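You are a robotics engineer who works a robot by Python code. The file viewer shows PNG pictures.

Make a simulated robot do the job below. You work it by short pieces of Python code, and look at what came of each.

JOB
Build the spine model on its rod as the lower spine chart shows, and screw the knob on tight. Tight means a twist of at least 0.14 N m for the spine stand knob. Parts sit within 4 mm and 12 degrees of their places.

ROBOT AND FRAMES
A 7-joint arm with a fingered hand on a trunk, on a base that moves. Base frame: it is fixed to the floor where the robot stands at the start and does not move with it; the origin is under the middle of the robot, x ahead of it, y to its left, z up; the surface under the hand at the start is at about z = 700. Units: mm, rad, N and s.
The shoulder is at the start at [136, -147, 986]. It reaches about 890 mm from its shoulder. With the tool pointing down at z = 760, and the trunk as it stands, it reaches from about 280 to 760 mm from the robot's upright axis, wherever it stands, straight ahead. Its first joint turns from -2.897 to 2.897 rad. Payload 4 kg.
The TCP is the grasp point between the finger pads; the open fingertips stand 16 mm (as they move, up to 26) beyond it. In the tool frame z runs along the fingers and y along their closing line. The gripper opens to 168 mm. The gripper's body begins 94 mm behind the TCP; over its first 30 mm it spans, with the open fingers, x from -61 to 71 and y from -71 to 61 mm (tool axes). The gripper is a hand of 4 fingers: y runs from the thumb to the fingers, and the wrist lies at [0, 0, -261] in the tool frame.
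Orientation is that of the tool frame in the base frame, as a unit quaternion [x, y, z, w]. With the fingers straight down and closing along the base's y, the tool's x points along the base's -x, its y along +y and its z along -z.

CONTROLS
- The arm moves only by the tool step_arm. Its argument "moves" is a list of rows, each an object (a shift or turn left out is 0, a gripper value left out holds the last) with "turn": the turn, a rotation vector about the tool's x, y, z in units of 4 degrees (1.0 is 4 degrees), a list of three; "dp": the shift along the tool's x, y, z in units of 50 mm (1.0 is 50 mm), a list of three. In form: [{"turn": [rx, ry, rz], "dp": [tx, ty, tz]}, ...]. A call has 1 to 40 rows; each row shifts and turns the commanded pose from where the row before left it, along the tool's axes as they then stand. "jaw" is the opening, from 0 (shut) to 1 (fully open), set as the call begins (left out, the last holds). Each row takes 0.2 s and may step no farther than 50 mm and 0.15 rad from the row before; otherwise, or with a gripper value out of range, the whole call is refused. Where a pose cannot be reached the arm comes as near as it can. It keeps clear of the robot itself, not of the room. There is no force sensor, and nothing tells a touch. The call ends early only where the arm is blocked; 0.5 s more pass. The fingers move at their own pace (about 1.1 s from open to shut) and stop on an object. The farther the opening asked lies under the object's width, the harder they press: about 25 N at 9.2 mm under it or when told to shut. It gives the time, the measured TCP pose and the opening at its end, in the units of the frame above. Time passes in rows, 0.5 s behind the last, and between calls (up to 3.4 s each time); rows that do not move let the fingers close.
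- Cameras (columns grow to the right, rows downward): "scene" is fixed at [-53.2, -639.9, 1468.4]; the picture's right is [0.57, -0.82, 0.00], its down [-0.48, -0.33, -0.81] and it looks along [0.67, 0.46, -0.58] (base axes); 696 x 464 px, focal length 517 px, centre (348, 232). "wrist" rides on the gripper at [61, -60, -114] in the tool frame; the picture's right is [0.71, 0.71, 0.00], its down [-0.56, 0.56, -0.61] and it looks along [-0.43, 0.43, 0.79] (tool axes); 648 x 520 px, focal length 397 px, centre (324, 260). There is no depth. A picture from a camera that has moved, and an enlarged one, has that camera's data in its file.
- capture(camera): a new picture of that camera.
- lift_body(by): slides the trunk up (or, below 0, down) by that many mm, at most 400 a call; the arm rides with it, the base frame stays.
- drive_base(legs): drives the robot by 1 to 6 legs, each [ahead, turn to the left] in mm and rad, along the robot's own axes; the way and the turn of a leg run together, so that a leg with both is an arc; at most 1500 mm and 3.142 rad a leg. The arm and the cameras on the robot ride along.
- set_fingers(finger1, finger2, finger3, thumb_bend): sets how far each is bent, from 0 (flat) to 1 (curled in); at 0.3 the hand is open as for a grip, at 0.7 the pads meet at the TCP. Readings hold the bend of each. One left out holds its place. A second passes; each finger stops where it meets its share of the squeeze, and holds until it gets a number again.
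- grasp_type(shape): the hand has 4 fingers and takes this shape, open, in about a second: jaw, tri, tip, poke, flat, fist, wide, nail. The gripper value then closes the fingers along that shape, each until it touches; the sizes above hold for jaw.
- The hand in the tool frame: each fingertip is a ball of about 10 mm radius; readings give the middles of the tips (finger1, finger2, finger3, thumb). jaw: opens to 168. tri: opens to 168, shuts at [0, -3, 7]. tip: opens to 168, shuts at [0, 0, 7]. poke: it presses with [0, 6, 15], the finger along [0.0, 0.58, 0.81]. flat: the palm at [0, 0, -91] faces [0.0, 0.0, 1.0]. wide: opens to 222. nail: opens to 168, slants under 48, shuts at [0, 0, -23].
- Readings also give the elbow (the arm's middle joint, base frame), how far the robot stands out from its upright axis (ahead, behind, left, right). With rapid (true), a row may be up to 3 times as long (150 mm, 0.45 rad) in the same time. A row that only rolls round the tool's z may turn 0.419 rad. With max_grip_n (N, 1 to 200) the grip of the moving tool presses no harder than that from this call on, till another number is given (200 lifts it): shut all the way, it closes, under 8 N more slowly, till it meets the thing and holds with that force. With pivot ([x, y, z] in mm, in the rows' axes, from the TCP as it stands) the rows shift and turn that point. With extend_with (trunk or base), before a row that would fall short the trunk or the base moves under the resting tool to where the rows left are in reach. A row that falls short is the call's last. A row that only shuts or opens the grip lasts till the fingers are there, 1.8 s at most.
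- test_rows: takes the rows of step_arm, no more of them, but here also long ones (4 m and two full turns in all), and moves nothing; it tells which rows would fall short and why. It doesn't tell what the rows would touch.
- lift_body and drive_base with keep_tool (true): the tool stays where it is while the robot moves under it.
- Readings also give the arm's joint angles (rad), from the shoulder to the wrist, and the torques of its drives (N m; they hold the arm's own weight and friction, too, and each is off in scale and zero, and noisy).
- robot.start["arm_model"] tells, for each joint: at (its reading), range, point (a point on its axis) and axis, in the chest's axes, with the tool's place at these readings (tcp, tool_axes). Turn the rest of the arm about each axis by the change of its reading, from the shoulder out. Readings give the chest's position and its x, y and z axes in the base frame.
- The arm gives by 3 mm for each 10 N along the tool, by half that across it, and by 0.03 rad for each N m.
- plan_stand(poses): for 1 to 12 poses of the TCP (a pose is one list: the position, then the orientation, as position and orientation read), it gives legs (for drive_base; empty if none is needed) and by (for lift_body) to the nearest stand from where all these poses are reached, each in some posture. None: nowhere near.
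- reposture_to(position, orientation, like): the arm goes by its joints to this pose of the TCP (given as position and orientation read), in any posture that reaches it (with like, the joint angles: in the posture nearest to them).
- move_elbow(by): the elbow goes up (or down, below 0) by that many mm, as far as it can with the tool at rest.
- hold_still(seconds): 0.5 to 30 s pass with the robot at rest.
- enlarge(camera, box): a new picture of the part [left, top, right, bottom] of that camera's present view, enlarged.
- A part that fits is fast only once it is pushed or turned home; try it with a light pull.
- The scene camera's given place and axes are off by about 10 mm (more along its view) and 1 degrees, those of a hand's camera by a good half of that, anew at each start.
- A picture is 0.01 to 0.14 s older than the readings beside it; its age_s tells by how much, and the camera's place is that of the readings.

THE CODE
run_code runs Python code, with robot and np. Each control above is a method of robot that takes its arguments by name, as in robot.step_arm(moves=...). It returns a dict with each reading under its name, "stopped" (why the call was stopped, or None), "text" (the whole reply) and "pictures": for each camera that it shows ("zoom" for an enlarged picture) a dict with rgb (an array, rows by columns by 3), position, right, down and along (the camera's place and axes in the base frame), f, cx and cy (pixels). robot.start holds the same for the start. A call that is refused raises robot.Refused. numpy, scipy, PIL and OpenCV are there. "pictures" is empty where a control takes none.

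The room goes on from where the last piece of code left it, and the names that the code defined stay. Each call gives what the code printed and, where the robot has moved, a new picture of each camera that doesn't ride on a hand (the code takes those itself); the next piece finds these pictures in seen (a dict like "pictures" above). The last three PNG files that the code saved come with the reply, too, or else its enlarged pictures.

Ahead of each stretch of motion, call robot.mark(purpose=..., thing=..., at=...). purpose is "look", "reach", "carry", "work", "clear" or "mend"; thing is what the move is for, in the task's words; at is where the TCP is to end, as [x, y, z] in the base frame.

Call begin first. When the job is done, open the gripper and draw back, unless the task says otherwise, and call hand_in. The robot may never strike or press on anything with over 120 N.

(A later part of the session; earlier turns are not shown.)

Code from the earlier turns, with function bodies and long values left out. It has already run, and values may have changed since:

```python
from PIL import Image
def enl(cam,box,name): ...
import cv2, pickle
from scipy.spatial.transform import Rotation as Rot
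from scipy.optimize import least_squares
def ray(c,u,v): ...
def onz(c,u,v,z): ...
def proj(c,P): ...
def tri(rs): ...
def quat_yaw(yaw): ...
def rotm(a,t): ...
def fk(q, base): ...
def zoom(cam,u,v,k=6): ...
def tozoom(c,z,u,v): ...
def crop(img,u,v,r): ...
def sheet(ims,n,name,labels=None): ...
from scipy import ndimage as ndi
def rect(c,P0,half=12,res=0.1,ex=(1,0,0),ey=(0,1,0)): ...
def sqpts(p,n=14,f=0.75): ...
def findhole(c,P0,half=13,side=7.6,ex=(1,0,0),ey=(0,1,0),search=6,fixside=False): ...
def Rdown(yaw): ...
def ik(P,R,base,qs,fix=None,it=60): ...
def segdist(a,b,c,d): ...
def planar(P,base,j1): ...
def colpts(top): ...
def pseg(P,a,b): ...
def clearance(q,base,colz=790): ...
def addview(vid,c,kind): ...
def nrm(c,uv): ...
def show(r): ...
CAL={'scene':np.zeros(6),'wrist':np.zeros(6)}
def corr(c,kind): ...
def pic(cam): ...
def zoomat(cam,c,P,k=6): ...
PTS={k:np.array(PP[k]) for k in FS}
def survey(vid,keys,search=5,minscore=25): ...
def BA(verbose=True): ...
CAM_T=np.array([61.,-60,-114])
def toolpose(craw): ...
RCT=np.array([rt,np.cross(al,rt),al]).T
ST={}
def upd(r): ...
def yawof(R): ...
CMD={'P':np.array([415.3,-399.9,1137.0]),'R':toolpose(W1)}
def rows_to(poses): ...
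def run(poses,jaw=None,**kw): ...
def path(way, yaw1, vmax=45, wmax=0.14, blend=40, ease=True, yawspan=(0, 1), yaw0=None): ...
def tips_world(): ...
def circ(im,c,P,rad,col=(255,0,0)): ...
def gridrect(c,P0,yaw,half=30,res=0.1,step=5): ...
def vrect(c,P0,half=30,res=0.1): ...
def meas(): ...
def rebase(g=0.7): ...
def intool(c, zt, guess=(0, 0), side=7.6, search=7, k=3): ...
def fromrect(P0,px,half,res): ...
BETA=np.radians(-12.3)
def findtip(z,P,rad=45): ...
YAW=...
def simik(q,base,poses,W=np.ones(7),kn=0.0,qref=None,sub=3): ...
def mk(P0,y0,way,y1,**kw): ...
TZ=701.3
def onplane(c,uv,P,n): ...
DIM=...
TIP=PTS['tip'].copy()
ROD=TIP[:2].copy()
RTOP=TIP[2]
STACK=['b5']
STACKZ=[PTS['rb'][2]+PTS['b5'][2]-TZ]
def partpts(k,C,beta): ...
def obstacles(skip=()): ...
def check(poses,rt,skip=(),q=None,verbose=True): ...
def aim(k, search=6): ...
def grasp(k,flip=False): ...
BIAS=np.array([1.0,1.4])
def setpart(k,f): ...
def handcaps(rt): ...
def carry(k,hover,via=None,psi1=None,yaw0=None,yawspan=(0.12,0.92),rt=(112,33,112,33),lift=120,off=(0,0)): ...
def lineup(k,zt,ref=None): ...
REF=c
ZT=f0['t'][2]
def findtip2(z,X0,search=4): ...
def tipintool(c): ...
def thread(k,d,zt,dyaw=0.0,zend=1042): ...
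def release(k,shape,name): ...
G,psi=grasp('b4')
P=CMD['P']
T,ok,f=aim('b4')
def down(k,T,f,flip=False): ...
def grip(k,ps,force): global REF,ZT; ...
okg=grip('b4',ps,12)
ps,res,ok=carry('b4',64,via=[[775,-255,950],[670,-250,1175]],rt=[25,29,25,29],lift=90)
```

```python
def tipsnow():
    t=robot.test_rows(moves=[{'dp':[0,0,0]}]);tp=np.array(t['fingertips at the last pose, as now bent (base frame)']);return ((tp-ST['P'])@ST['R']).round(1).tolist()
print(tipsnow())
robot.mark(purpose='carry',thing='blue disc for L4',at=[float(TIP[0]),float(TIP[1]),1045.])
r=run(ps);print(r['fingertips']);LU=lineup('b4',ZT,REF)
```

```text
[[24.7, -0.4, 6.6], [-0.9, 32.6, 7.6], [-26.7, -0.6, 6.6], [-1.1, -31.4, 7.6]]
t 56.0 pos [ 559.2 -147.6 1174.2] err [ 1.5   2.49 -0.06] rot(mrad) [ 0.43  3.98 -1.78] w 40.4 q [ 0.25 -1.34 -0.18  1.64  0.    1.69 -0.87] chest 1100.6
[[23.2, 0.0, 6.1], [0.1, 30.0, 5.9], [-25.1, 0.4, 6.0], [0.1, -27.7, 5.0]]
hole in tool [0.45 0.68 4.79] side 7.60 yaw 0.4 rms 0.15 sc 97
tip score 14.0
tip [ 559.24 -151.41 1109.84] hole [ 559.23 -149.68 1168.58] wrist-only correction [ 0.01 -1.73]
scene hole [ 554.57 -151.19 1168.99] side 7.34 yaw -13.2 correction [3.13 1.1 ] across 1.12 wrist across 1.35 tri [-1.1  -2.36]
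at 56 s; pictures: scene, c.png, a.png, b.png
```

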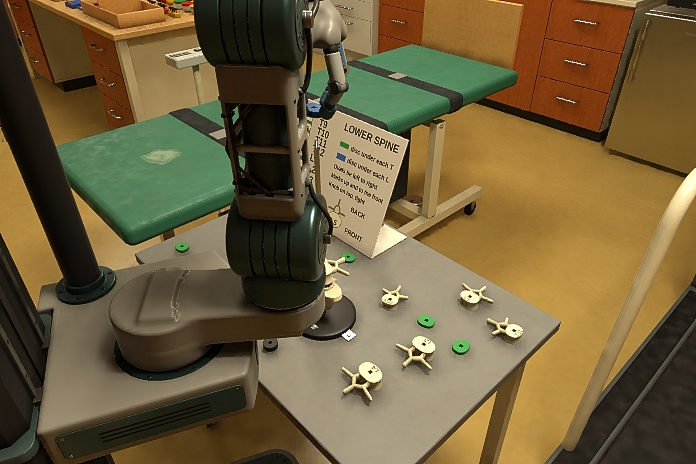

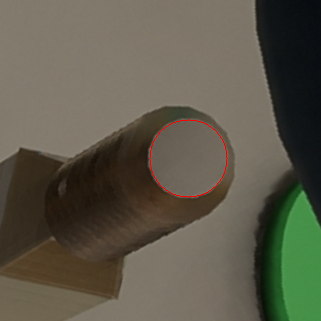

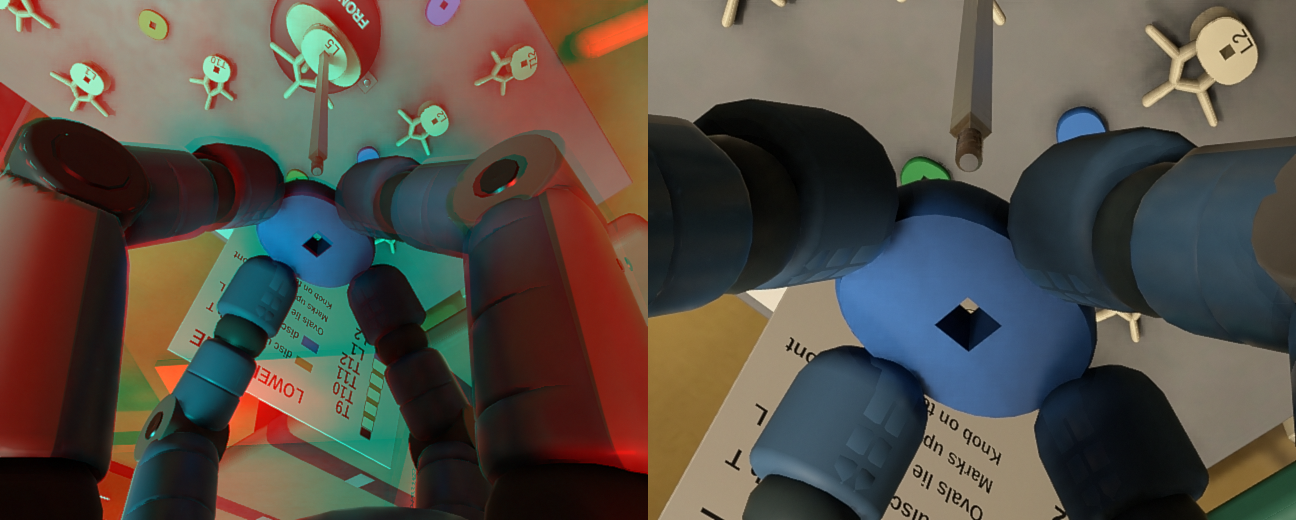

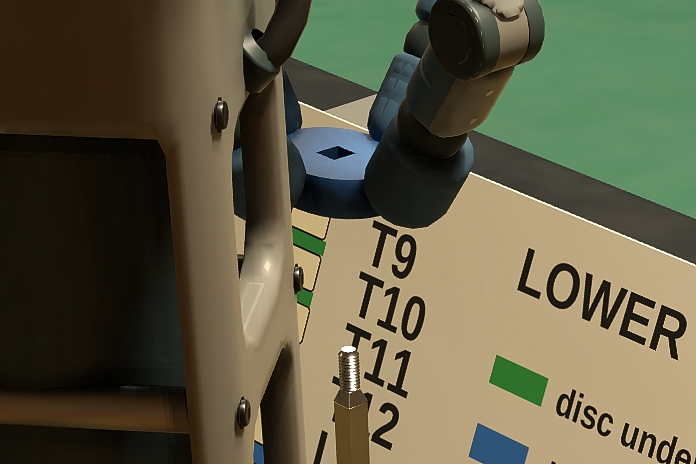

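```python
def toolcam(z):
    # the zoom's camera expressed in the tool frame (free of reading noise)
    d=CAL['wrist'];R2=RCT@Rot.from_rotvec(d[3:]).as_matrix()
    o=dict(z);o['position']=CAM_T+RCT@d[:3];o['right'],o['down'],o['along']=R2.T;return o
def sel(a,b,n,t):
    c,s=np.cos(t),np.sin(t);r=(abs(c/a)**n+abs(s/b)**n)**(-1/n);P=np.c_[r*c,r*s]
    N=np.c_[np.sign(c)*abs(P[:,0]/a)**(n-1)/a,np.sign(s)*abs(P[:,1]/b)**(n-1)/b];return P,N/np.linalg.norm(N,axis=1)[:,None]
def edges(cam,P3,N3,w,first=True):
    s=np.arange(-w,w+1e-6,0.04);uv=proj(cam,P3[:,None,:]+N3[:,None,:]*s[None,:,None])-0.5
    F=cv2.GaussianBlur(cam['rgb'].astype(np.float32),(0,0),0.8)
    pr=np.stack([ndi.map_coordinates(F[...,i],[uv[...,1],uv[...,0]],order=1) for i in range(3)],-1)
    g=np.linalg.norm(ndi.gaussian_filter1d(pr,2,axis=1,order=1),axis=2)/0.04
    lvl=np.linalg.norm(pr[:,:6].mean(1),axis=1);off=np.full(len(P3),np.nan)
    for i in range(len(P3)):
        thr=max(0.22*lvl[i],0.22*g[i].max(),14)
        pk=[j for j in range(3,len(s)-3) if g[i,j]>thr and g[i,j]>=g[i,j-1] and g[i,j]>g[i,j+1]]
        if pk:
            j=pk[0];a,b,c_=g[i,j-1:j+2];off[i]=s[j]+0.04*0.5*(a-c_)/(a-2*b+c_-1e-9)
    return off,pr[:,:6].mean(1)
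def posefit(z,x0,shape,free,mask=None,vis=None):
    # x: x,y,z,tiltx,tilty,yaw,a,b,n ; all in the tool frame
    cam=toolcam(z);x=np.r_[x0,shape].astype(float);t=np.linspace(0,2*np.pi,180,endpoint=False)
    if mask is not None: t=t[mask(np.degrees(t))]
    Q,Nq=sqpts(np.array([0,0,7.66,0]),n=10,f=0.7);Nq=-Nq
    def model(x):
        P,N=sel(x[6],x[7],x[8],t);P=np.vstack([P,Q]);N=np.vstack([N,Nq]);R=Rot.from_rotvec([x[3],x[4],0]).as_matrix()@rotm([0,0,1],x[5])
        return x[:3]+P@R[:,:2].T,N@R[:,:2].T,R
    for w in (1.2,0.7,0.45):
        P,N,R=model(x);off,col=edges(cam,P,N,w);ok=~np.isnan(off)
        ch=col/(col.sum(1,keepdims=True)+1e-6);ref=np.median(ch[len(t):],0);ok&=(np.linalg.norm(ch-ref,axis=1)<0.06)&(col.sum(1)>0.4*np.median(col[len(t):].sum(1)))
        D=(P+N*np.nan_to_num(off)[:,None])-cam['position']
        def f(v):
            y=x.copy();y[free]=v;P,N,R=model(y);n=R[:,2]
            E=cam['position']+D*(((y[:3]-cam['position'])@n)/(D@n))[:,None]
            return np.r_[((E-P)*N).sum(1)[ok],0.3*y[3:5]]
        r=least_squares(f,x[free],loss='cauchy',f_scale=0.08,x_scale='jac');x[free]=r.x
    res=r.fun[:-2];inl=abs(res)<0.2
    if vis:
        im=np.ascontiguousarray(z['rgb'].copy());P,N,R=model(x)
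        for p,good in zip(proj(cam,P[ok]),inl): cv2.circle(im,(int(p[0]),int(p[1])),1,(255,0,0) if good else (255,255,0),-1)
        Image.fromarray(im).save(vis)
    print('fit',x[:3],'tilt/yaw deg',np.degrees(x[3:6]),'shape',x[6:],'n',inl.sum(),'/',len(ok),'rms',np.sqrt(np.mean(res[inl]**2)).round(3))
    return x
# the shape of a blue disc from the open view on the way in
x=posefit(f['zoom'],[*f['t'],0,0,np.radians(f['yawt'])],[16.3,21.6,2.5],[0,1,5,6,7,8],vis='a.png');SHAPE={'b':x[6:]}
g=LU['f'];x=posefit(g['zoom'],[*g['t'],0,0,0],SHAPE['b'],[0,1,2,3,4,5],vis='b.png')
x=posefit(g['zoom'],[*g['t'],0,0,0],SHAPE['b'],[0,1,2,5])
```

```text
fit [-0.53 -1.01 55.25] tilt/yaw deg [ 0.    0.   -0.29] shape [16.31 21.57  2.38] n 217 / 220 rms 0.05
fit [0.08 0.99 5.43] tilt/yaw deg [ 0.55  1.28 -0.04] shape [16.31 21.57  2.38] n 132 / 220 rms 0.054
fit [-0.46  1.45  6.53] tilt/yaw deg [ 0.   0.  -1.2] shape [16.31 21.57  2.38] n 131 / 220 rms 0.069
at 56 s; pictures: a.png, b.png
```

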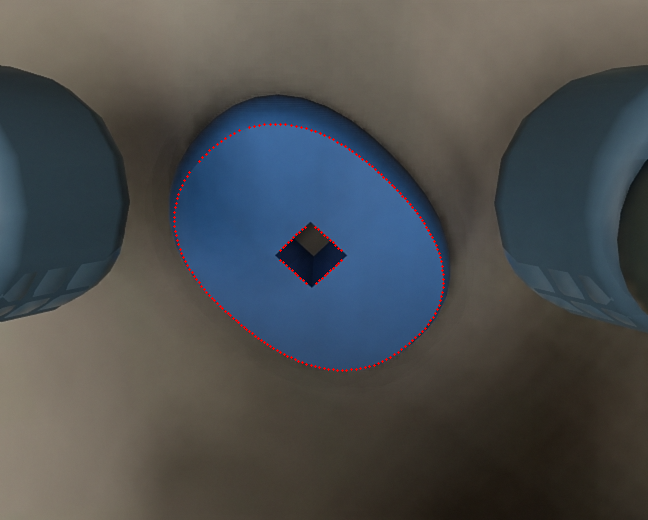

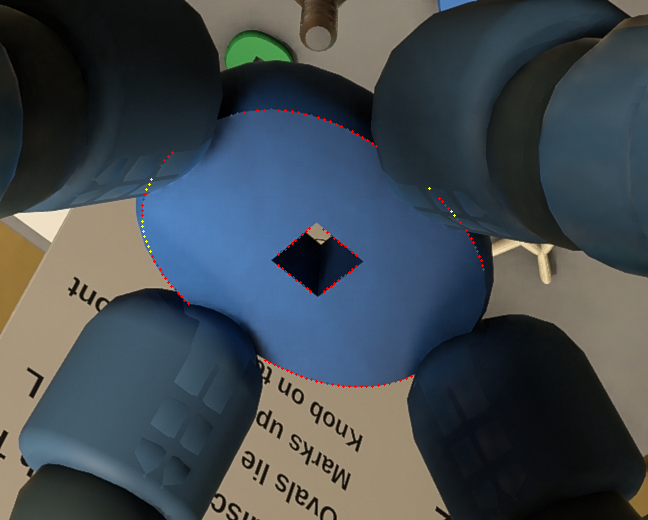

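```python
r=thread('b4',(-0.5,-2.05),5.5)
```

```text
t 58.8 pos [ 558.1 -150.  1042.4] err [ 0.9   2.14 -0.08] rot(mrad) [-1.56  4.19 -1.78] w 40.0 q [ 0.33 -1.43 -0.14  2.06  0.    1.23 -0.86] chest 1100.6
torques [0.38, 0.12, -6.81, -6.18, 0.0, -0.04, 0.01] tips [[23.2, 0.0, 6.1], [0.1, 30.0, 5.9], [-23.6, -0.6, 6.5], [-0.8, -27.6, 5.9]]
at 59 s; pictures: scene, a.png, b.png
```

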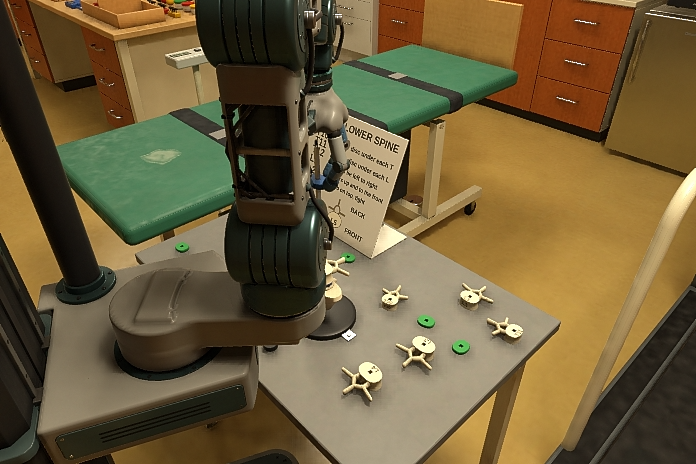

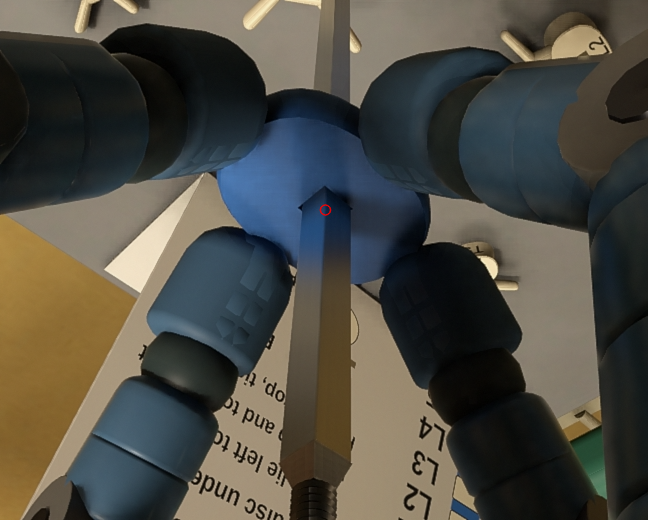

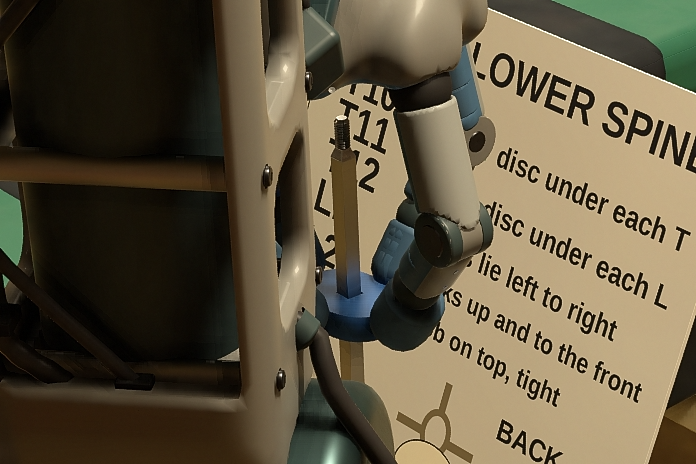

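```python
release('b4','tip','blue disc for L4')
def reach(k,via=None,psi=None,flip=False,rt=None,yawspan=(0.15,0.9),hov=None,top=1160):
    G,p=grasp(k,flip);y0=yawof(CMD['R'])
    if psi is None: psi=y0+(p-y0+np.pi)%(2*np.pi)-np.pi
    P=CMD['P'];d=G[:2]-ROD;n=np.linalg.norm(d)
    if hov is None: hov=G[2]+50
    if via is None: via=[np.r_[ROD+d/n*min(n,185),top-8],np.r_[G[:2],900]]
    ps=path([[P[0],P[1],top]]+via+[[G[0],G[1],hov]],psi,blend=70,yawspan=yawspan,yaw0=y0,vmax=47,wmax=0.145)
    w=DIM[k][0]+17
    if rt is None: rt=[124,w/2+10,124,w/2+10] if k[0] in 'LT' else [w/2+10]*4
    full=ps+[(G,Rdown(psi))]
    qs,res=check(full,rt,skip=[k]);t=robot.test_rows(moves=rows_to(full))['text'].split('\n');print(t[0] if t[0].startswith('every') else t)
    return ps,res,t[0].startswith('every row'),w/168,G
rebase(0.5)
ps,res,ok,jw,G=reach('L4',psi=np.radians(YAW['L4']-360))
print(np.array([np.r_[p,np.degrees(yawof(R_))] for p,R_ in ps]));print(simik(ST['q'],ST['base'],ps))
```

```text
stack top 849.3002382557422 tips [[119.4, -0.2, -8.8], [0.7, 89.9, 7.7], [-119.9, 0.6, -9.2], [0.4, -89.0, 8.3]]
28 rows; end q [ 0.76 -1.31  0.74  2.45  0.   -0.05  1.85] j4 1.78 2.56 j7 -0.87 1.85 {'arm-rod': (49, 0), 'hand-rod': (19, 2), 'hand-L3': (3, 27)}
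every row is in reach
[[ 557.63 -151.63 1068.3   -12.3 ]
 [ 556.39 -154.1  1114.58  -12.3 ]
 [ 549.08 -168.65 1142.95  -16.62]
 [ 541.04 -184.66 1153.17  -24.84]
 [ 531.89 -202.89 1156.85  -33.06]
 [ 522.57 -221.45 1156.6   -41.28]
 [ 513.26 -239.99 1155.69  -49.5 ]
 [ 503.95 -258.52 1154.51  -57.72]
 [ 494.82 -276.72 1150.69  -65.94]
 [ 486.44 -293.41 1141.84  -74.16]
 [ 479.9  -306.45 1127.28  -82.38]
 [ 475.92 -314.38 1108.62  -90.6 ]
 [ 474.21 -317.79 1088.26  -98.82]
 [ 473.69 -318.82 1067.52 -107.04]
 [ 473.31 -319.59 1046.76 -115.26]
 [ 472.93 -320.36 1026.01 -123.48]
 [ 472.55 -321.12 1005.25 -131.7 ]
 [ 472.16 -321.89  984.49 -139.92]
 [ 471.79 -322.65  963.73 -148.13]
 [ 471.45 -323.33  942.97 -156.35]
 [ 471.17 -323.89  922.21 -164.57]
 [ 470.95 -324.33  901.44 -172.79]
 [ 470.78 -324.67  880.67  178.99]
 [ 470.67 -324.89  859.9   170.77]
 [ 470.62 -325.    839.12  162.55]
 [ 470.61 -325.01  797.58  160.9 ]
 [ 470.61 -325.01  772.01  160.9 ]]
[[ 0.31 -1.41 -0.17  1.99  0.    1.32 -0.87]
 [ 0.29 -1.38 -0.2   1.86  0.    1.48 -0.87]
 [ 0.3  -1.36 -0.23  1.79 -0.    1.58 -0.83]
 [ 0.33 -1.34 -0.27  1.78 -0.    1.62 -0.73]
 [ 0.36 -1.32 -0.3   1.8  -0.    1.64 -0.64]
 [ 0.4  -1.31 -0.33  1.83 -0.    1.64 -0.55]
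 [ 0.44 -1.29 -0.36  1.86 -0.    1.65 -0.46]
 [ 0.48 -1.26 -0.39  1.88 -0.    1.65 -0.39]
 [ 0.52 -1.24 -0.41  1.91 -0.    1.64 -0.31]
 [ 0.56 -1.21 -0.43  1.96 -0.    1.61 -0.23]
 [ 0.59 -1.19 -0.44  2.02  0.    1.57 -0.14]
 [ 0.6  -1.17 -0.46  2.09  0.    1.51 -0.03]
 [ 0.61 -1.15 -0.46  2.17  0.    1.44  0.09]
 [ 0.6  -1.14 -0.47  2.24  0.    1.37  0.23]
 [ 0.59 -1.12 -0.46  2.31  0.    1.29  0.37]
 [ 0.58 -1.1  -0.45  2.38  0.    1.22  0.5 ]
 [ 0.56 -1.08 -0.44  2.44  0.    1.14  0.64]
 [ 0.55 -1.05 -0.42  2.5   0.    1.06  0.77]
 [ 0.53 -1.02 -0.39  2.56  0.    0.97  0.9 ]
 [ 0.62 -1.14 -0.28  2.56  0.    0.86  1.07]
 [ 0.68 -1.22 -0.18  2.56  0.    0.76  1.23]
 [ 0.73 -1.28 -0.08  2.56  0.    0.67  1.39]
 [ 0.75 -1.3   0.    2.56  0.    0.57  1.53]
 [ 0.77 -1.32  0.1   2.56  0.    0.48  1.68]
 [ 0.77 -1.33  0.19  2.56  0.    0.39  1.82]
 [ 0.76 -1.32  0.38  2.55  0.    0.21  1.85]
 [ 0.76 -1.31  0.5   2.53  0.    0.11  1.85]]
at 60 s; pictures: scene, a.png
```

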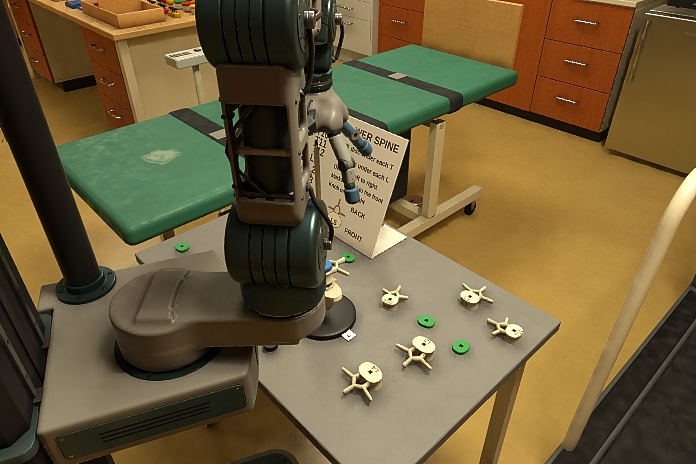

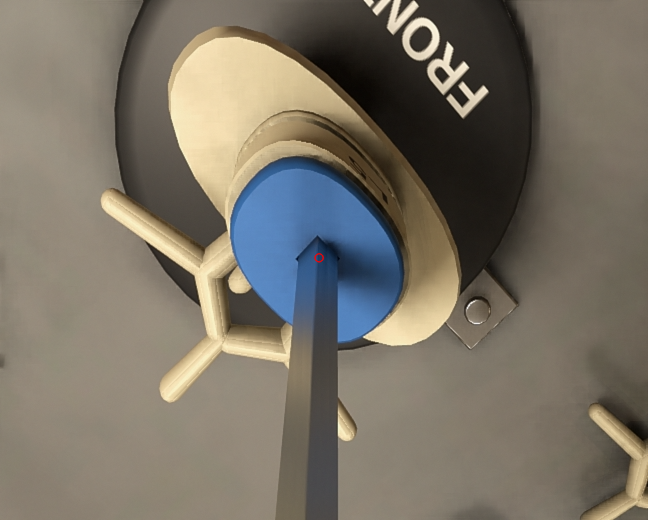

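```python
GZ={'L4':729.0,'L2':726.5}
def grasp(k,flip=False):
    b=np.radians(YAW[k])+(np.pi if flip else 0)
    if k[0] in 'LT': return np.r_[PTS[k][:2],GZ.get(k,max(720.5,(PTS[k][2]+TZ)/2+7.5))],b
    return np.r_[PTS[k][:2],718.0],b
ps,res,ok,jw,G=reach('L4',psi=np.radians(YAW['L4']-360),yawspan=(0.1,0.92))
robot.mark(purpose='reach',thing='vertebra L4',at=[float(v) for v in G])
r=run(ps,jaw=jw);print(r['fingertips'])
T,ok,f=aim('L4');ps=down('L4',T,f);check(ps,[124,43,124,43],skip=['L4'])
```

```text
27 rows; end q [ 0.76 -1.31  0.7   2.47  0.   -0.03  1.85] j4 1.79 2.56 j7 -0.87 1.85 {'arm-rod': (49, 0), 'hand-rod': (19, 3), 'hand-L3': (7, 26)}
every row is in reach
t 65.5 pos [ 470.6 -325.7  779. ] err [-0.01 -0.69  0.  ] rot(mrad) [ 0.33  1.97 -6.14] w 64.7 q [ 0.95 -1.52  0.5   2.42  0.    0.23  1.87] chest 1096.8
[[123.7, -0.1, -12.8], [-0.8, 43.8, 6.8], [-124.8, -0.6, -13.1], [-0.9, -41.9, 6.7]]
hole in tool [ 2.18 -0.45 51.56] side 7.70 yaw -0.4 rms 0.01 sc 93
aim L4 [ 472.34 -323.66  728.83] vs plan [ 470.61 -325.01  729.  ] ok True
4 rows; end q [ 0.93 -1.51  0.71  2.36  0.    0.07  1.87] j4 2.36 2.4 j7 1.87 1.87 {'hand-L3': (6, 3)}
at 65 s; pictures: scene, a.png
```

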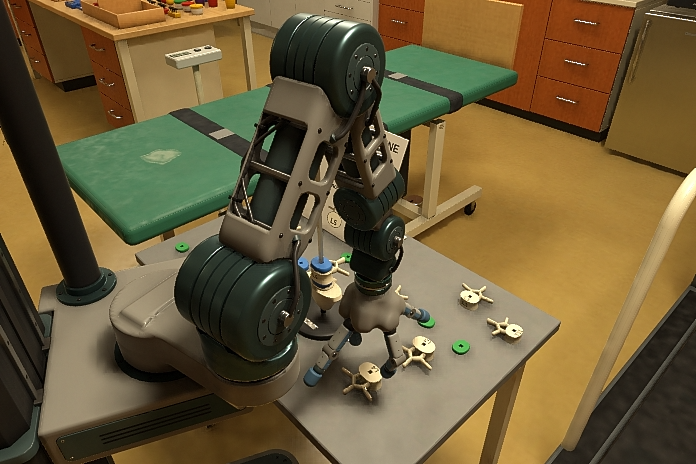

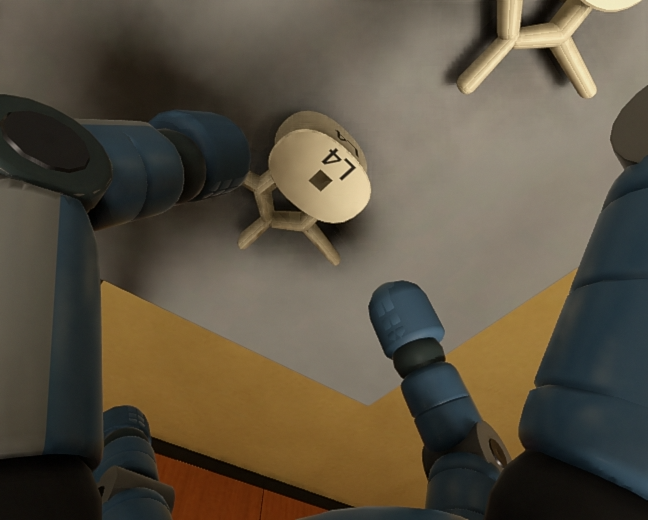

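```python
T[2]+=0.5;ps=down('L4',T,f)
r=run(ps);print(r['joint torques'])
c=pic('wrist');f0=intool(c,meas()[0][2]-PTS['L4'][2],guess=BIAS);ZT=f0['t'][2]
x=posefit(f0['zoom'],[*f0['t'],0,0,np.radians(f0['yawt'])],[17.2,24,2.4],[0,1,5,6,7,8],vis='c.png');SHAPE['L4']=x[6:]
S=pic('scene');Image.fromarray(zoomat('scene',S,PTS['L3']+[-30,10,10],5)['rgb']).save('b.png')
r=robot.set_fingers(finger1=0.0,finger3=0.0,finger2=0.68,thumb_bend=0.68);upd(r);show(r);print(tipsnow())
c=pic('wrist');f1=intool(c,ZT,guess=BIAS);REF=c;Image.fromarray(c['rgb']).save('a.png')
x=posefit(f1['zoom'],[*f1['t'],0,0,np.radians(f1['yawt'])],SHAPE['L4'],[0,1,2,3,4,5])
```

```text
t 66.6 pos [ 472.7 -323.2  729.5] err [0.36 0.46 0.17] rot(mrad) [ 0.    0.   -7.36] w 64.7 q [ 0.93 -1.5   0.71  2.37  0.    0.07  1.87] chest 1096.8
[0.24, 0.16, -11.19, -1.06, 0.0, -0.1, -0.01]
hole in tool [0.95 1.41 1.22] side 7.65 yaw -0.1 rms 0.11 sc 34
fit [0.9  1.44 1.22] tilt/yaw deg [ 0.    0.   -0.48] shape [17.   23.76  2.38] n 174 / 220 rms 0.038
t 67.9 stop None pos [472.6, -325.0, 730.3] q [0.986, -0.168, 0.0, 0.0] w 120.3
 joints [0.927, -1.503, 0.705, 2.367, 0.0, 0.07, 1.874] base [163.6, -115.9, -0.608] chest 1096.8 tq [-0.43, 0.27, -10.64, -0.95, 0.16, 0.05, 0.03]
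 bend [0.0, 0.55, 0.0, 0.65] tips [[130.7, -0.6, -18.2], [0.3, 39.4, 10.8], [-128.2, 0.4, -18.0], [0.0, -26.0, 10.2]]
[[129.1, -1.8, -17.7], [0.0, 38.1, 11.3], [-129.9, 0.0, -17.7], [-0.7, -27.3, 10.3]]
hole in tool [1.2  5.68 1.22] side 7.62 yaw -0.3 rms 0.03 sc 48
fit [1.08 5.8  1.41] tilt/yaw deg [ 1.3   0.15 -0.06] shape [17.   23.76  2.38] n 158 / 220 rms 0.042
at 68 s; pictures: scene, c.png, b.png, a.png
```

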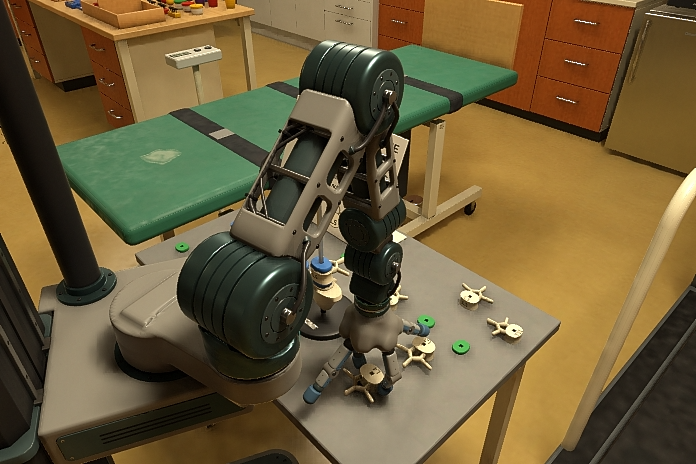

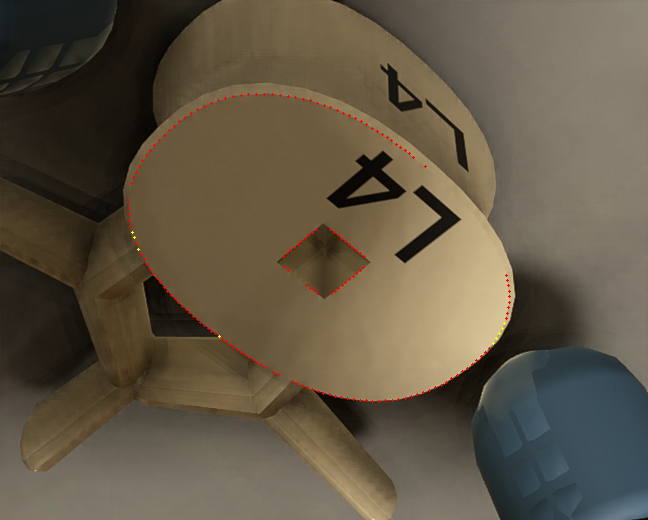

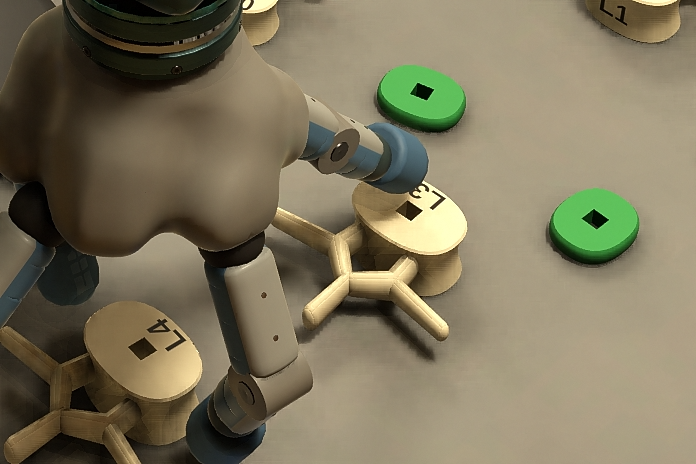

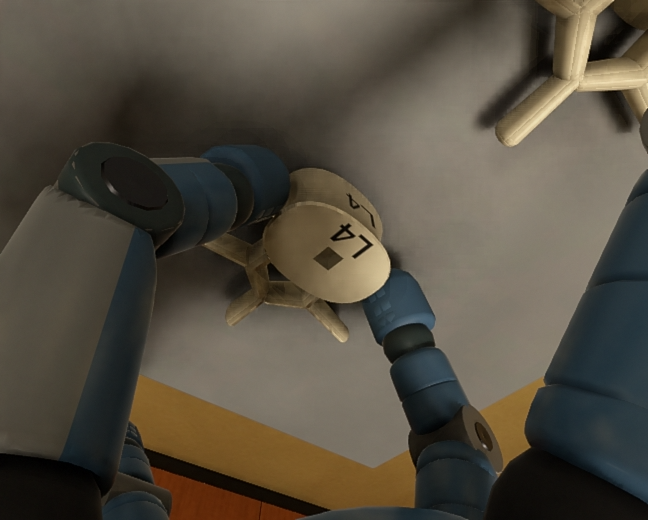

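```python
robot.mark(purpose='carry',thing='vertebra L4',at=[float(TIP[0]),float(TIP[1]),1045.])
P=CMD['P'].copy();r=run([(P+[0,0,d],CMD['R']) for d in (6,18,40)]);print(r['fingertips'],tipsnow())
c=pic('wrist');f1=intool(c,ZT,guess=(1,5));Image.fromarray(c['rgb']).save('a.png')
x=posefit(f1['zoom'],[*f1['t'],0,0,np.radians(f1['yawt'])],SHAPE['L4'],[0,1,2,3,4,5],vis='b.png')
```

```text
t 69.0 pos [ 472.4 -322.8  770.5] err [0.06 0.86 1.17] rot(mrad) [ 0.    0.   -7.36] w 118.7 q [ 0.92 -1.5   0.53  2.43  0.    0.18  1.87] chest 1096.7
[[130.3, 0.3, -19.1], [0.4, 46.5, 13.8], [-124.6, -0.4, -13.0], [0.0, -16.2, 6.8]] [[130.0, 0.2, -18.5], [0.4, 47.7, 14.5], [-124.0, 1.3, -12.5], [-0.2, -14.5, 7.5]]
hole in tool [ 0.35 12.1   1.22] side 7.70 yaw 9.8 rms 0.35 sc 19
fit [ 1.99 11.43 -2.2 ] tilt/yaw deg [3.74 2.98 1.85] shape [17.   23.76  2.38] n 66 / 220 rms 0.092
at 69 s; pictures: scene, a.png, b.png
```

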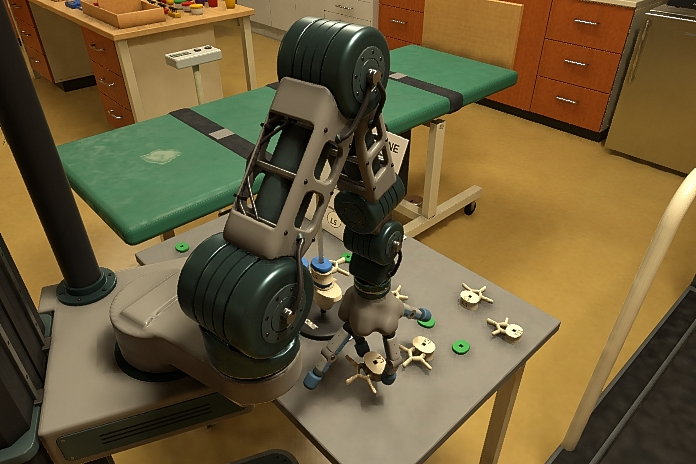

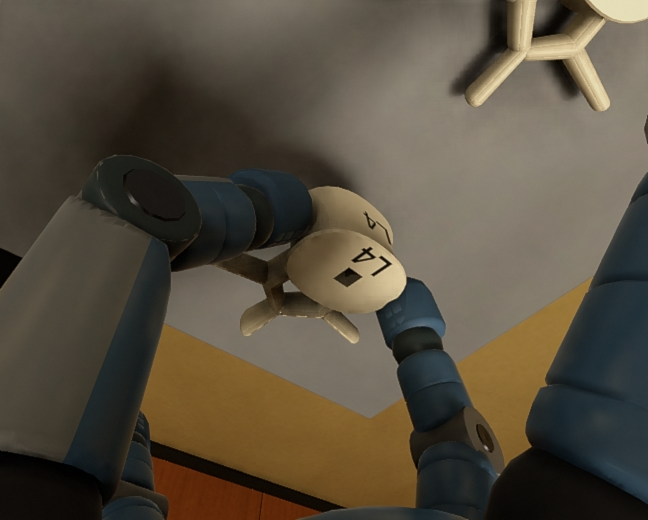

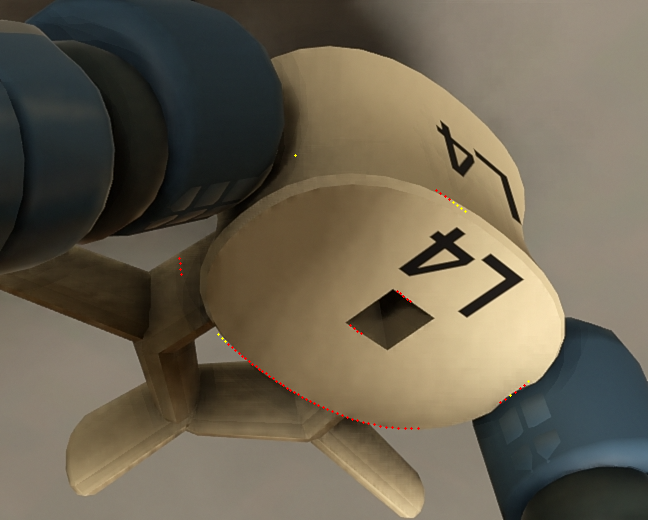

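```python
import io,contextlib
def quiet(fn,*a,**k):
    b=io.StringIO()
    with contextlib.redirect_stdout(b): x=fn(*a,**k)
    return x,b.getvalue()
def multifit(z,uvh,shape,zs=(-4,0,4),txs=(-16,-8,0,8,16),tys=(-6,0,6)):
    cam=toolcam(z);o,d=ray(cam,*uvh);out=[]
    for zt in zs:
        for tx in txs:
            for ty in tys:
                P=o+d*(zt-o[2])/d[2]
                try: x,s=quiet(posefit,z,[*P,np.radians(tx),np.radians(ty),0],shape,[0,1,2,3,4,5])
                except Exception as e: continue
                out.append((int(s.split(' n ')[1].split('/')[0]),s,x))
    out.sort(key=lambda t:-t[0])
    for o_ in out[:3]: print(o_[1].strip())
    return out[0][2]
z=f1['zoom'];x=multifit(z,(391,319),SHAPE['L4'])
x=posefit(z,x[:6],SHAPE['L4'],[0,1,2,3,4,5],vis='b.png')
print(tipsnow())
```

```text
fit [ 2.54 14.09 -2.11] tilt/yaw deg [8.74 0.71 1.1 ] shape [17.   23.76  2.38] n 161 / 220 rms 0.06
fit [ 2.51 14.13 -2.03] tilt/yaw deg [8.66 0.55 0.85] shape [17.   23.76  2.38] n 161 / 220 rms 0.056
fit [ 2.58 14.06 -2.17] tilt/yaw deg [8.69 0.72 1.1 ] shape [17.   23.76  2.38] n 159 / 220 rms 0.048
fit [ 2.51 14.13 -2.03] tilt/yaw deg [8.66 0.55 0.85] shape [17.   23.76  2.38] n 161 / 220 rms 0.056
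[[130.0, 0.2, -18.5], [0.4, 47.7, 14.5], [-124.0, 1.3, -12.5], [-0.2, -14.5, 7.5]]
at 69 s; pictures: scene, b.png
```

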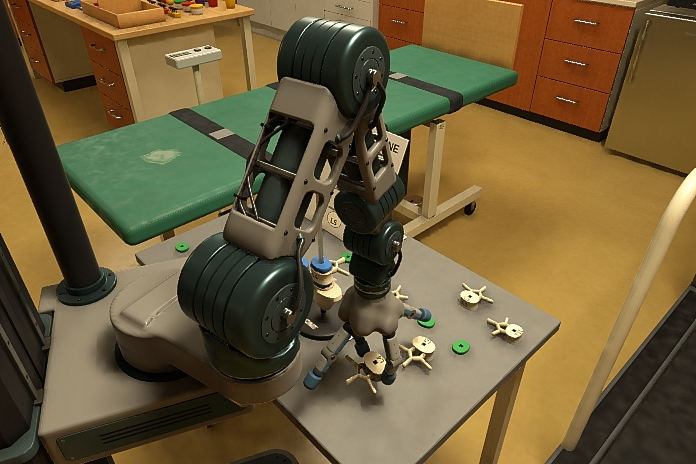

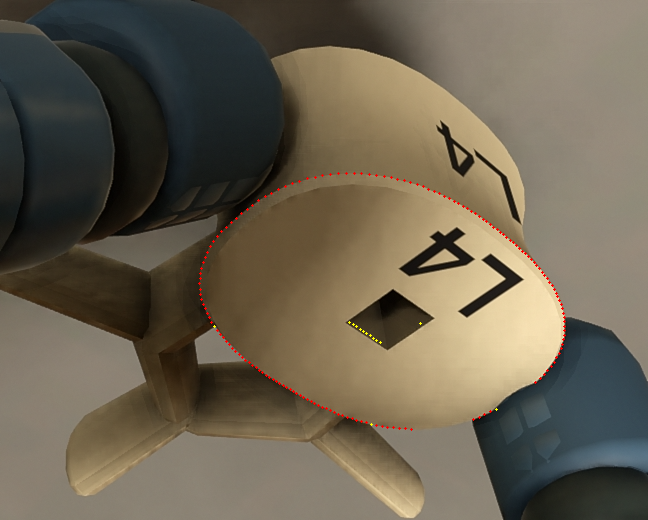

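```python
def poseR(x): return Rot.from_rotvec([x[3],x[4],0]).as_matrix()@rotm([0,0,1],x[5])
def template(z,x,shape,text=True):
    cam=toolcam(z);R=poseR(x);res=0.08;half=26
    im,g=rect(cam,x[:3],half,res,R[:,0],R[:,1]);L=cv2.GaussianBlur(im.astype(np.float32).mean(2),(0,0),1.5)
    gy,gx=np.gradient(np.log(L+8));m=np.hypot(gx,gy);X,Y=np.meshgrid(g,g)
    ins=(abs(X/(shape[0]-0.9))**shape[2]+abs(Y/(shape[1]-0.9))**shape[2]<1)&(np.maximum(abs(X),abs(Y))>4.4)
    P=[];N=[]
    if text:
        cand=np.argwhere(ins&(m>0.45*np.percentile(m[ins],99.5)));nx,ny=gx/(m+1e-9),gy/(m+1e-9)
        for i,j in cand:
            a=ndi.map_coordinates(m,[[i-ny[i,j],i+ny[i,j]],[j-nx[i,j],j+nx[i,j]]],order=1)
            if m[i,j]>a.max():
                o=0.5*(a[0]-a[1])/(a[0]-2*m[i,j]+a[1]);p=np.array([g[j]+o*nx[i,j]*res,g[i]+o*ny[i,j]*res])
                if not P or np.min(np.linalg.norm(np.array(P)-p,axis=1))>0.7: P.append(p);N.append([nx[i,j],ny[i,j]])
    Q,Nq=sqpts(np.array([0,0,7.66,0]),n=10,f=0.7)
    t=np.linspace(0,2*np.pi,150,endpoint=False);Po,No=sel(*shape,t);far=(No@np.array([-1,1])/np.sqrt(2)>0.25)
    kind=np.r_[np.zeros(len(P)),np.ones(len(Q)),2*np.ones(far.sum())]
    return dict(P=np.vstack(P+[Q,Po[far]]),N=np.vstack(N+[Nq,No[far]]),kind=kind)
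def track(z,x0,T,vis=None,ws=(1.0,0.6,0.4,0.3),verbose=True):
    cam=toolcam(z);x=np.array(x0[:6],float);F=np.log(cv2.GaussianBlur(z['rgb'].astype(np.float32),(0,0),0.9)+8);kind=T['kind']
    def model(x): R=poseR(x);return x[:3]+T['P']@R[:,:2].T,T['N']@R[:,:2].T,R
    for w in ws:
        P,N,R=model(x);s=np.arange(-w-.12,w+.121,0.04);uv=proj(cam,P[:,None,:]+N[:,None,:]*s[None,:,None])-0.5
        pr=np.stack([ndi.map_coordinates(F[...,i],[uv[...,1],uv[...,0]],order=1) for i in range(3)],-1)
        lin=np.exp(pr);gl=ndi.gaussian_filter1d(lin,1.5,axis=1,order=1)/0.04
        g=np.where((kind==2)[:,None],np.linalg.norm(gl,axis=2)/1.7,gl.mean(2))[:,3:-3];s=s[3:-3]
        j=g.argmax(1);ii=np.arange(len(j));ok=(j>0)&(j<len(s)-1)&(g[ii,j]>0.5*lin.mean((1,2)));jj=np.clip(j,1,len(s)-2)
        a,b,c_=g[ii,jj-1],g[ii,jj],g[ii,jj+1];off=s[jj]+0.04*np.clip(0.5*(a-c_)/(a-2*b+c_-1e-9),-1,1)
        D=(P+N*off[:,None])-cam['position']
        def f(y):
            P,N,R=model(y);n=R[:,2];E=cam['position']+D*(((y[:3]-cam['position'])@n)/(D@n))[:,None]
            return np.r_[((E-P)*N).sum(1)[ok],0.2*y[3:5]]
        r=least_squares(f,x,loss='cauchy',f_scale=max(0.07,w/5),x_scale='jac');x=r.x
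    res=r.fun[:-2];inl=abs(res)<0.13
    if vis:
        im=np.ascontiguousarray(z['rgb'].copy());P,N,R=model(x)
        for p,good in zip(proj(cam,P[ok]),inl): cv2.circle(im,(int(p[0]),int(p[1])),1,(255,0,0) if good else (0,255,255),-1)
        Image.fromarray(im).save(vis)
    if verbose: print('track',x[:3],'tilt/yaw deg',np.degrees(x[3:6]),'n',inl.sum(),'/',len(ok),[int(inl[kind[ok]==i].sum()) for i in range(3)],'rms',np.sqrt(np.mean(res[inl]**2)).round(3))
    return x,inl.sum()/len(ok)
xr=np.array([0.9,1.44,1.22,0,0,np.radians(-0.48)]);TM=template(f0['zoom'],xr,SHAPE['L4'])
track(f0['zoom'],xr,TM)
def multitrack(z,uvh,T,zs,txs,tys,vis='b.png'):
    o,d=ray(toolcam(z),*uvh);out=[]
    for zt in zs:
        for tx in txs:
            for ty in tys:
                try: out.append(track(z,[*(o+d*(zt-o[2])/d[2]),np.radians(tx),np.radians(ty),0],T,verbose=False))
                except Exception: pass
    out.sort(key=lambda t:-t[1]);return track(z,out[0][0],T,vis=vis,ws=(0.4,0.3))
x,q_=multitrack(z,(391,319),TM,(-4,0,4),(0,6,12,18),(-5,0,5))
```

```text
track [1.28 1.07 0.56] tilt/yaw deg [ 0.17  0.41 -0.24] n 145 / 195 [56, 32, 57] rms 0.053
track [ 0.7  16.34  0.44] tilt/yaw deg [9.02 1.16 0.86] n 150 / 195 [69, 40, 41] rms 0.057
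at 69 s; pictures: b.png
```

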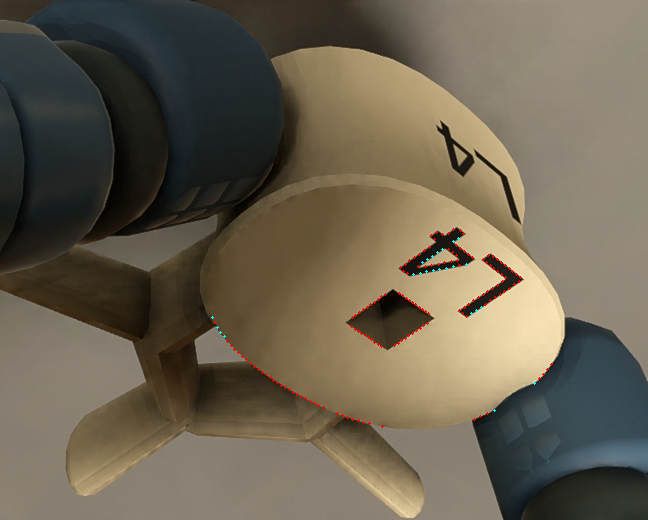

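```python
import inspect
def template(z,x,shape,text=True):
    cam=toolcam(z);R=poseR(x);res=0.08;half=27
    im,g=rect(cam,x[:3],half,res,R[:,0],R[:,1]);L=cv2.GaussianBlur(im.astype(np.float32).mean(2),(0,0),1.5)
    gy,gx=np.gradient(L);m=np.hypot(gx,gy);X,Y=np.meshgrid(g,g);rel=m/(cv2.dilate(L,np.ones((15,15)))+5)
    ins=(abs(X/(shape[0]-0.9))**shape[2]+abs(Y/(shape[1]-0.9))**shape[2]<1)&(np.maximum(abs(X),abs(Y))>4.4)
    P=[];N=[]
    if text:
        cand=np.argwhere(ins&(rel>0.5*np.percentile(rel[ins],99.5)));nx,ny=gx/(m+1e-9),gy/(m+1e-9)
        for i,j in cand:
            a=ndi.map_coordinates(m,[[i-ny[i,j],i+ny[i,j]],[j-nx[i,j],j+nx[i,j]]],order=1)
            if m[i,j]>a.max():
                o=0.5*(a[0]-a[1])/(a[0]-2*m[i,j]+a[1]);p=np.array([g[j]+o*nx[i,j]*res,g[i]+o*ny[i,j]*res])
                if not P or np.min(np.linalg.norm(np.array(P)-p,axis=1))>0.7: P.append(p);N.append([nx[i,j],ny[i,j]])
    Q,Nq=sqpts(np.array([0,0,7.66,0]),n=10,f=0.7)
    t=np.linspace(0,2*np.pi,150,endpoint=False);Po,No=sel(*shape,t);far=(No@np.array([-1,1])/np.sqrt(2)>0.25)
    kind=np.r_[np.zeros(len(P)),np.ones(len(Q)),2*np.ones(far.sum())]
    return dict(P=np.vstack(P+[Q,Po[far]]),N=np.vstack(N+[Nq,No[far]]),kind=kind)
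TM=template(f0['zoom'],xr,SHAPE['L4']);xs,_=track(f0['zoom'],xr,TM)
x,q_=track(z,x,TM)
def carry2(k,hover,x,via=None,yaw0=None,psi1=None,yawspan=(0.1,0.92),rt=(124,33,124,33),lift=100,first=True):
    P=CMD['P'].copy();psi1=BETA if psi1 is None else psi1
    Rp=poseR(x);Rf=Rdown(psi1)@Rp.T;E=np.r_[ROD,RTOP+hover]-Rf@(x[:3]-np.r_[BIAS*0,0]);d=P[:2]-ROD;n=np.linalg.norm(d)
    if via is None: via=[np.r_[ROD+d/n*min(n,175),E[2]+3]]
    ps=[(P+[0,0,7],CMD['R'])] if first else [];sv=dict(CMD)
    if first: CMD['P']=ps[0][0]
    pp=path([P+[0,0,lift]]+via+[E],psi1,blend=70,yawspan=yawspan,yaw0=yaw0,vmax=47,wmax=0.142);CMD.update(sv)
    rv=Rot.from_matrix(Rp.T).as_rotvec()
    ps+=[(p,R_@Rot.from_rotvec(rv*(i+1)/len(pp)).as_matrix()) for i,(p,R_) in enumerate(pp)]
    qs,res=check(ps,rt,skip=[k]);t=robot.test_rows(moves=rows_to(ps))['text'].split('\n');print(t[0] if t[0].startswith('every') else t)
    return ps,res,t[0].startswith('every row')
rebase(0.5)
ps,res,ok=carry2('L4',88,x,yaw0=np.radians(YAW['L4']-360),first=False,lift=60,rt=(130,48,130,15))
print(np.array([np.r_[p,np.degrees(yawof(R_))] for p,R_ in ps]))
```

```text
track [1.04 1.27 0.95] tilt/yaw deg [ 0.04  0.23 -0.43] n 176 / 195 [87, 32, 57] rms 0.026
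track [ 0.69 16.36  0.45] tilt/yaw deg [9.11 1.23 0.91] n 168 / 195 [87, 40, 41] rms 0.027
26 rows; end q [ 2.78 -0.17 -1.02  2.57  1.47  1.96  0.94] j4 0.31 2.57 j7 -0.13 1.88 {'hand-rod': (37, 11), 'reach-short': (-532, 25)}
["would fall short: row 19, 20, 21, 22, 24 (row 19: the arm can't take that pose from this posture; short by 18.0 mm and 0.122 rad; another posture of the arm reaches the last pose; with extend_with the robot looks for a place from which the rows are in reach)", 'fingertips at the last pose, as now bent (base frame): [[428.0, -143.0, 1212.0], [566.0, -119.0, 1189.0], [677.0, -193.0, 1211.0], [553.0, -181.0, 1186.0]]']
[[ 472.15 -323.15  795.57  161.12]
 [ 472.43 -322.59  833.25  164.03]
 [ 472.71 -322.02  853.38  172.2 ]
 [ 473.09 -321.27  873.52 -179.63]
 [ 473.52 -320.39  893.64 -171.46]
 [ 473.96 -319.51  913.77 -163.3 ]
 [ 474.39 -318.62  933.89 -155.13]
 [ 474.83 -317.74  954.02 -146.96]
 [ 475.27 -316.86  974.15 -138.79]
 [ 475.7  -315.97  994.27 -130.62]
 [ 476.14 -315.09 1014.4  -122.45]
 [ 476.58 -314.2  1034.52 -114.28]
 [ 477.02 -313.32 1054.65 -106.1 ]
 [ 477.45 -312.43 1074.77  -97.93]
 [ 477.89 -311.55 1094.9   -89.76]
 [ 478.33 -310.67 1115.02  -81.59]
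 [ 478.9  -309.53 1135.13  -73.42]
 [ 480.64 -306.2  1154.87  -65.24]
 [ 484.69 -298.53 1172.93  -57.07]
 [ 491.44 -285.82 1186.81  -48.9 ]
 [ 500.07 -269.6  1194.75  -40.72]
 [ 509.41 -252.05 1197.6   -32.55]
 [ 518.89 -234.27 1197.59  -24.38]
 [ 528.36 -216.49 1197.21  -16.2 ]
 [ 543.03 -188.94 1196.62  -11.34]
 [ 555.18 -166.14 1196.13  -11.29]]
at 69 s; pictures: scene
```

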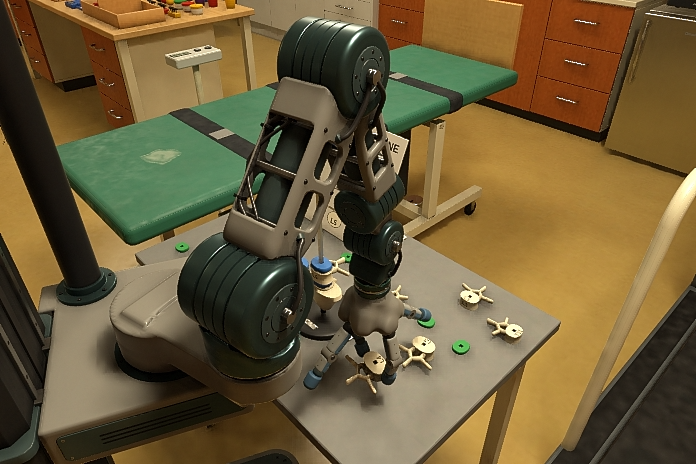

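```python
k='L4';Rp=poseR(x);Pm,Rm=meas();bet=YAW['L4']+42
Rf=Rdown(np.radians(bet))@Rp.T;C=np.r_[PTS['L4'][:2]+[-3,0],PTS['L4'][2]+0.3]
E=C-Rf@(x[:3]-np.r_[BIAS,0])+(CMD['P']-Pm)*0.5
robot.mark(purpose='mend',thing='vertebra L4',at=[float(v) for v in E])
from scipy.spatial.transform import Slerp
sl=Slerp([0,1],Rot.from_matrix([CMD['R'],Rf]));P=CMD['P'];n=6
ps=[(np.r_[P[:2]+(E-P)[:2]*(i+1)/n,P[2]+(E[2]+12-P[2])*((i+1)/n)**2],sl((i+1)/n).as_matrix()) for i in range(n)]+[(E+[0,0,4],Rf),(E,Rf)]
qs,res=check(ps,(130,48,130,15),skip=['L4']);t=robot.test_rows(moves=rows_to(ps))['text'];print(t,E)
sv=(PTS['L4'].copy(),YAW['L4']);PTS['L4'][:2]=C[:2];YAW['L4']=bet;GZ.pop('L4');G,psi=grasp('L4')
check([(G,Rdown(psi))],(124,93,124,93),skip=['L4']);check([(G,Rdown(psi))],(97,43,97,43),skip=['L4'])
```

```text
8 rows; end q [ 0.83 -1.69  0.72  2.47  0.16 -0.06  1.42] j4 2.44 2.5 j7 1.41 1.79 {'hand-stand': (29, 7), 'hand-column': (47, 4), 'hand-L3': (33, 7)}
every row is in reach
fingertips at the last pose, as now bent (base frame): [[582.0, -255.0, 742.0], [483.0, -355.0, 719.0], [349.0, -359.0, 741.0], [457.0, -297.0, 716.0]] [ 463.25 -310.31  725.88]
1 rows; end q [ 0.93 -1.51  0.73  2.36  0.    0.04  1.14] j4 2.36 2.36 j7 1.14 1.14 {'hand-stand': (46, 0), 'hand-L3': (30, 0)}
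1 rows; end q [ 0.93 -1.51  0.73  2.36  0.    0.04  1.14] j4 2.36 2.36 j7 1.14 1.14 {'hand-L3': (26, 0)}
at 69 s; pictures: scene
```

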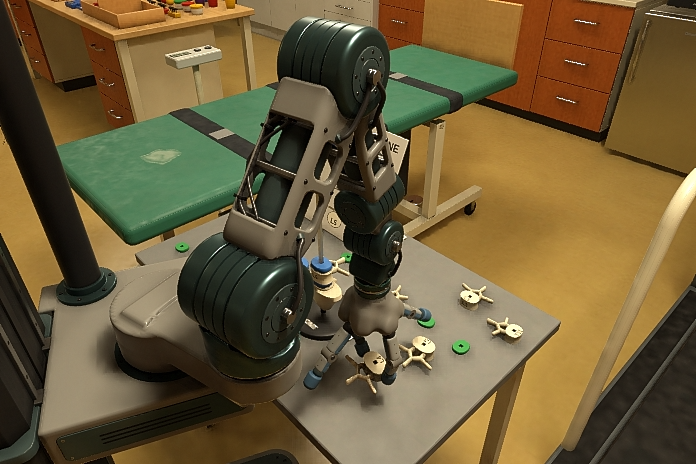

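```python
Rf=Rdown(np.radians(bet));E=np.r_[(C-Rf@(x[:3]-np.r_[BIAS,0]))[:2],731.3]
sl=Slerp([0,1],Rot.from_matrix([CMD['R'],Rf]));P=CMD['P'];n=6
ps=[(np.r_[P[:2]+(E-P)[:2]*(i+1)/n,P[2]+(E[2]+12-P[2])*((i+1)/n)**2],sl((i+1)/n).as_matrix()) for i in range(n)]+[(E+[0,0,4],Rf),(E,Rf)]
robot.mark(purpose='mend',thing='vertebra L4',at=[float(v) for v in E])
check(ps,(130,48,130,15),skip=['L4']);check(ps[-1:],(124,93,124,93),skip=['L4'])
r=run(ps);print(r['fingertips'],r['joint torques'])
r=robot.grasp_type(shape='tip');upd(r);print(r['fingertips'])
c=pic('wrist');Image.fromarray(c['rgb']).save('a.png')
f=intool(c,meas()[0][2]-PTS['L4'][2],guess=(0,15),search=10)
```

```text
8 rows; end q [ 0.92 -1.55  0.69  2.41  0.    0.04  1.19] j4 2.41 2.44 j7 1.19 1.76 {'hand-stand': (35, 7), 'hand-L3': (33, 7)}
1 rows; end q [ 0.92 -1.55  0.69  2.41  0.    0.04  1.19] j4 2.41 2.41 j7 1.19 1.19 {'hand-stand': (37, 0), 'hand-L3': (31, 0)}
t 70.9 pos [ 463.  -309.3  731.7] err [-0.33  0.57  0.4 ] rot(mrad) [ 0.   0.  -2.2] w 118.7 q [ 0.9  -1.53  0.69  2.42  0.    0.04  1.19] chest 1096.8
[[130.3, 0.3, -19.1], [0.4, 46.5, 13.8], [-124.6, -0.4, -13.0], [0.0, -16.2, 6.8]] [-0.5, 0.39, -9.97, -1.32, 0.14, -0.14, 0.03]
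[[127.5, 0.5, -15.9], [-0.1, 54.6, 8.6], [-124.1, -0.7, -12.9], [-0.2, -40.9, 7.3]]
hole in tool [ 0.88 15.29  3.45] side 7.66 yaw 3.1 rms 0.09 sc 33
at 72 s; pictures: scene, a.png
```

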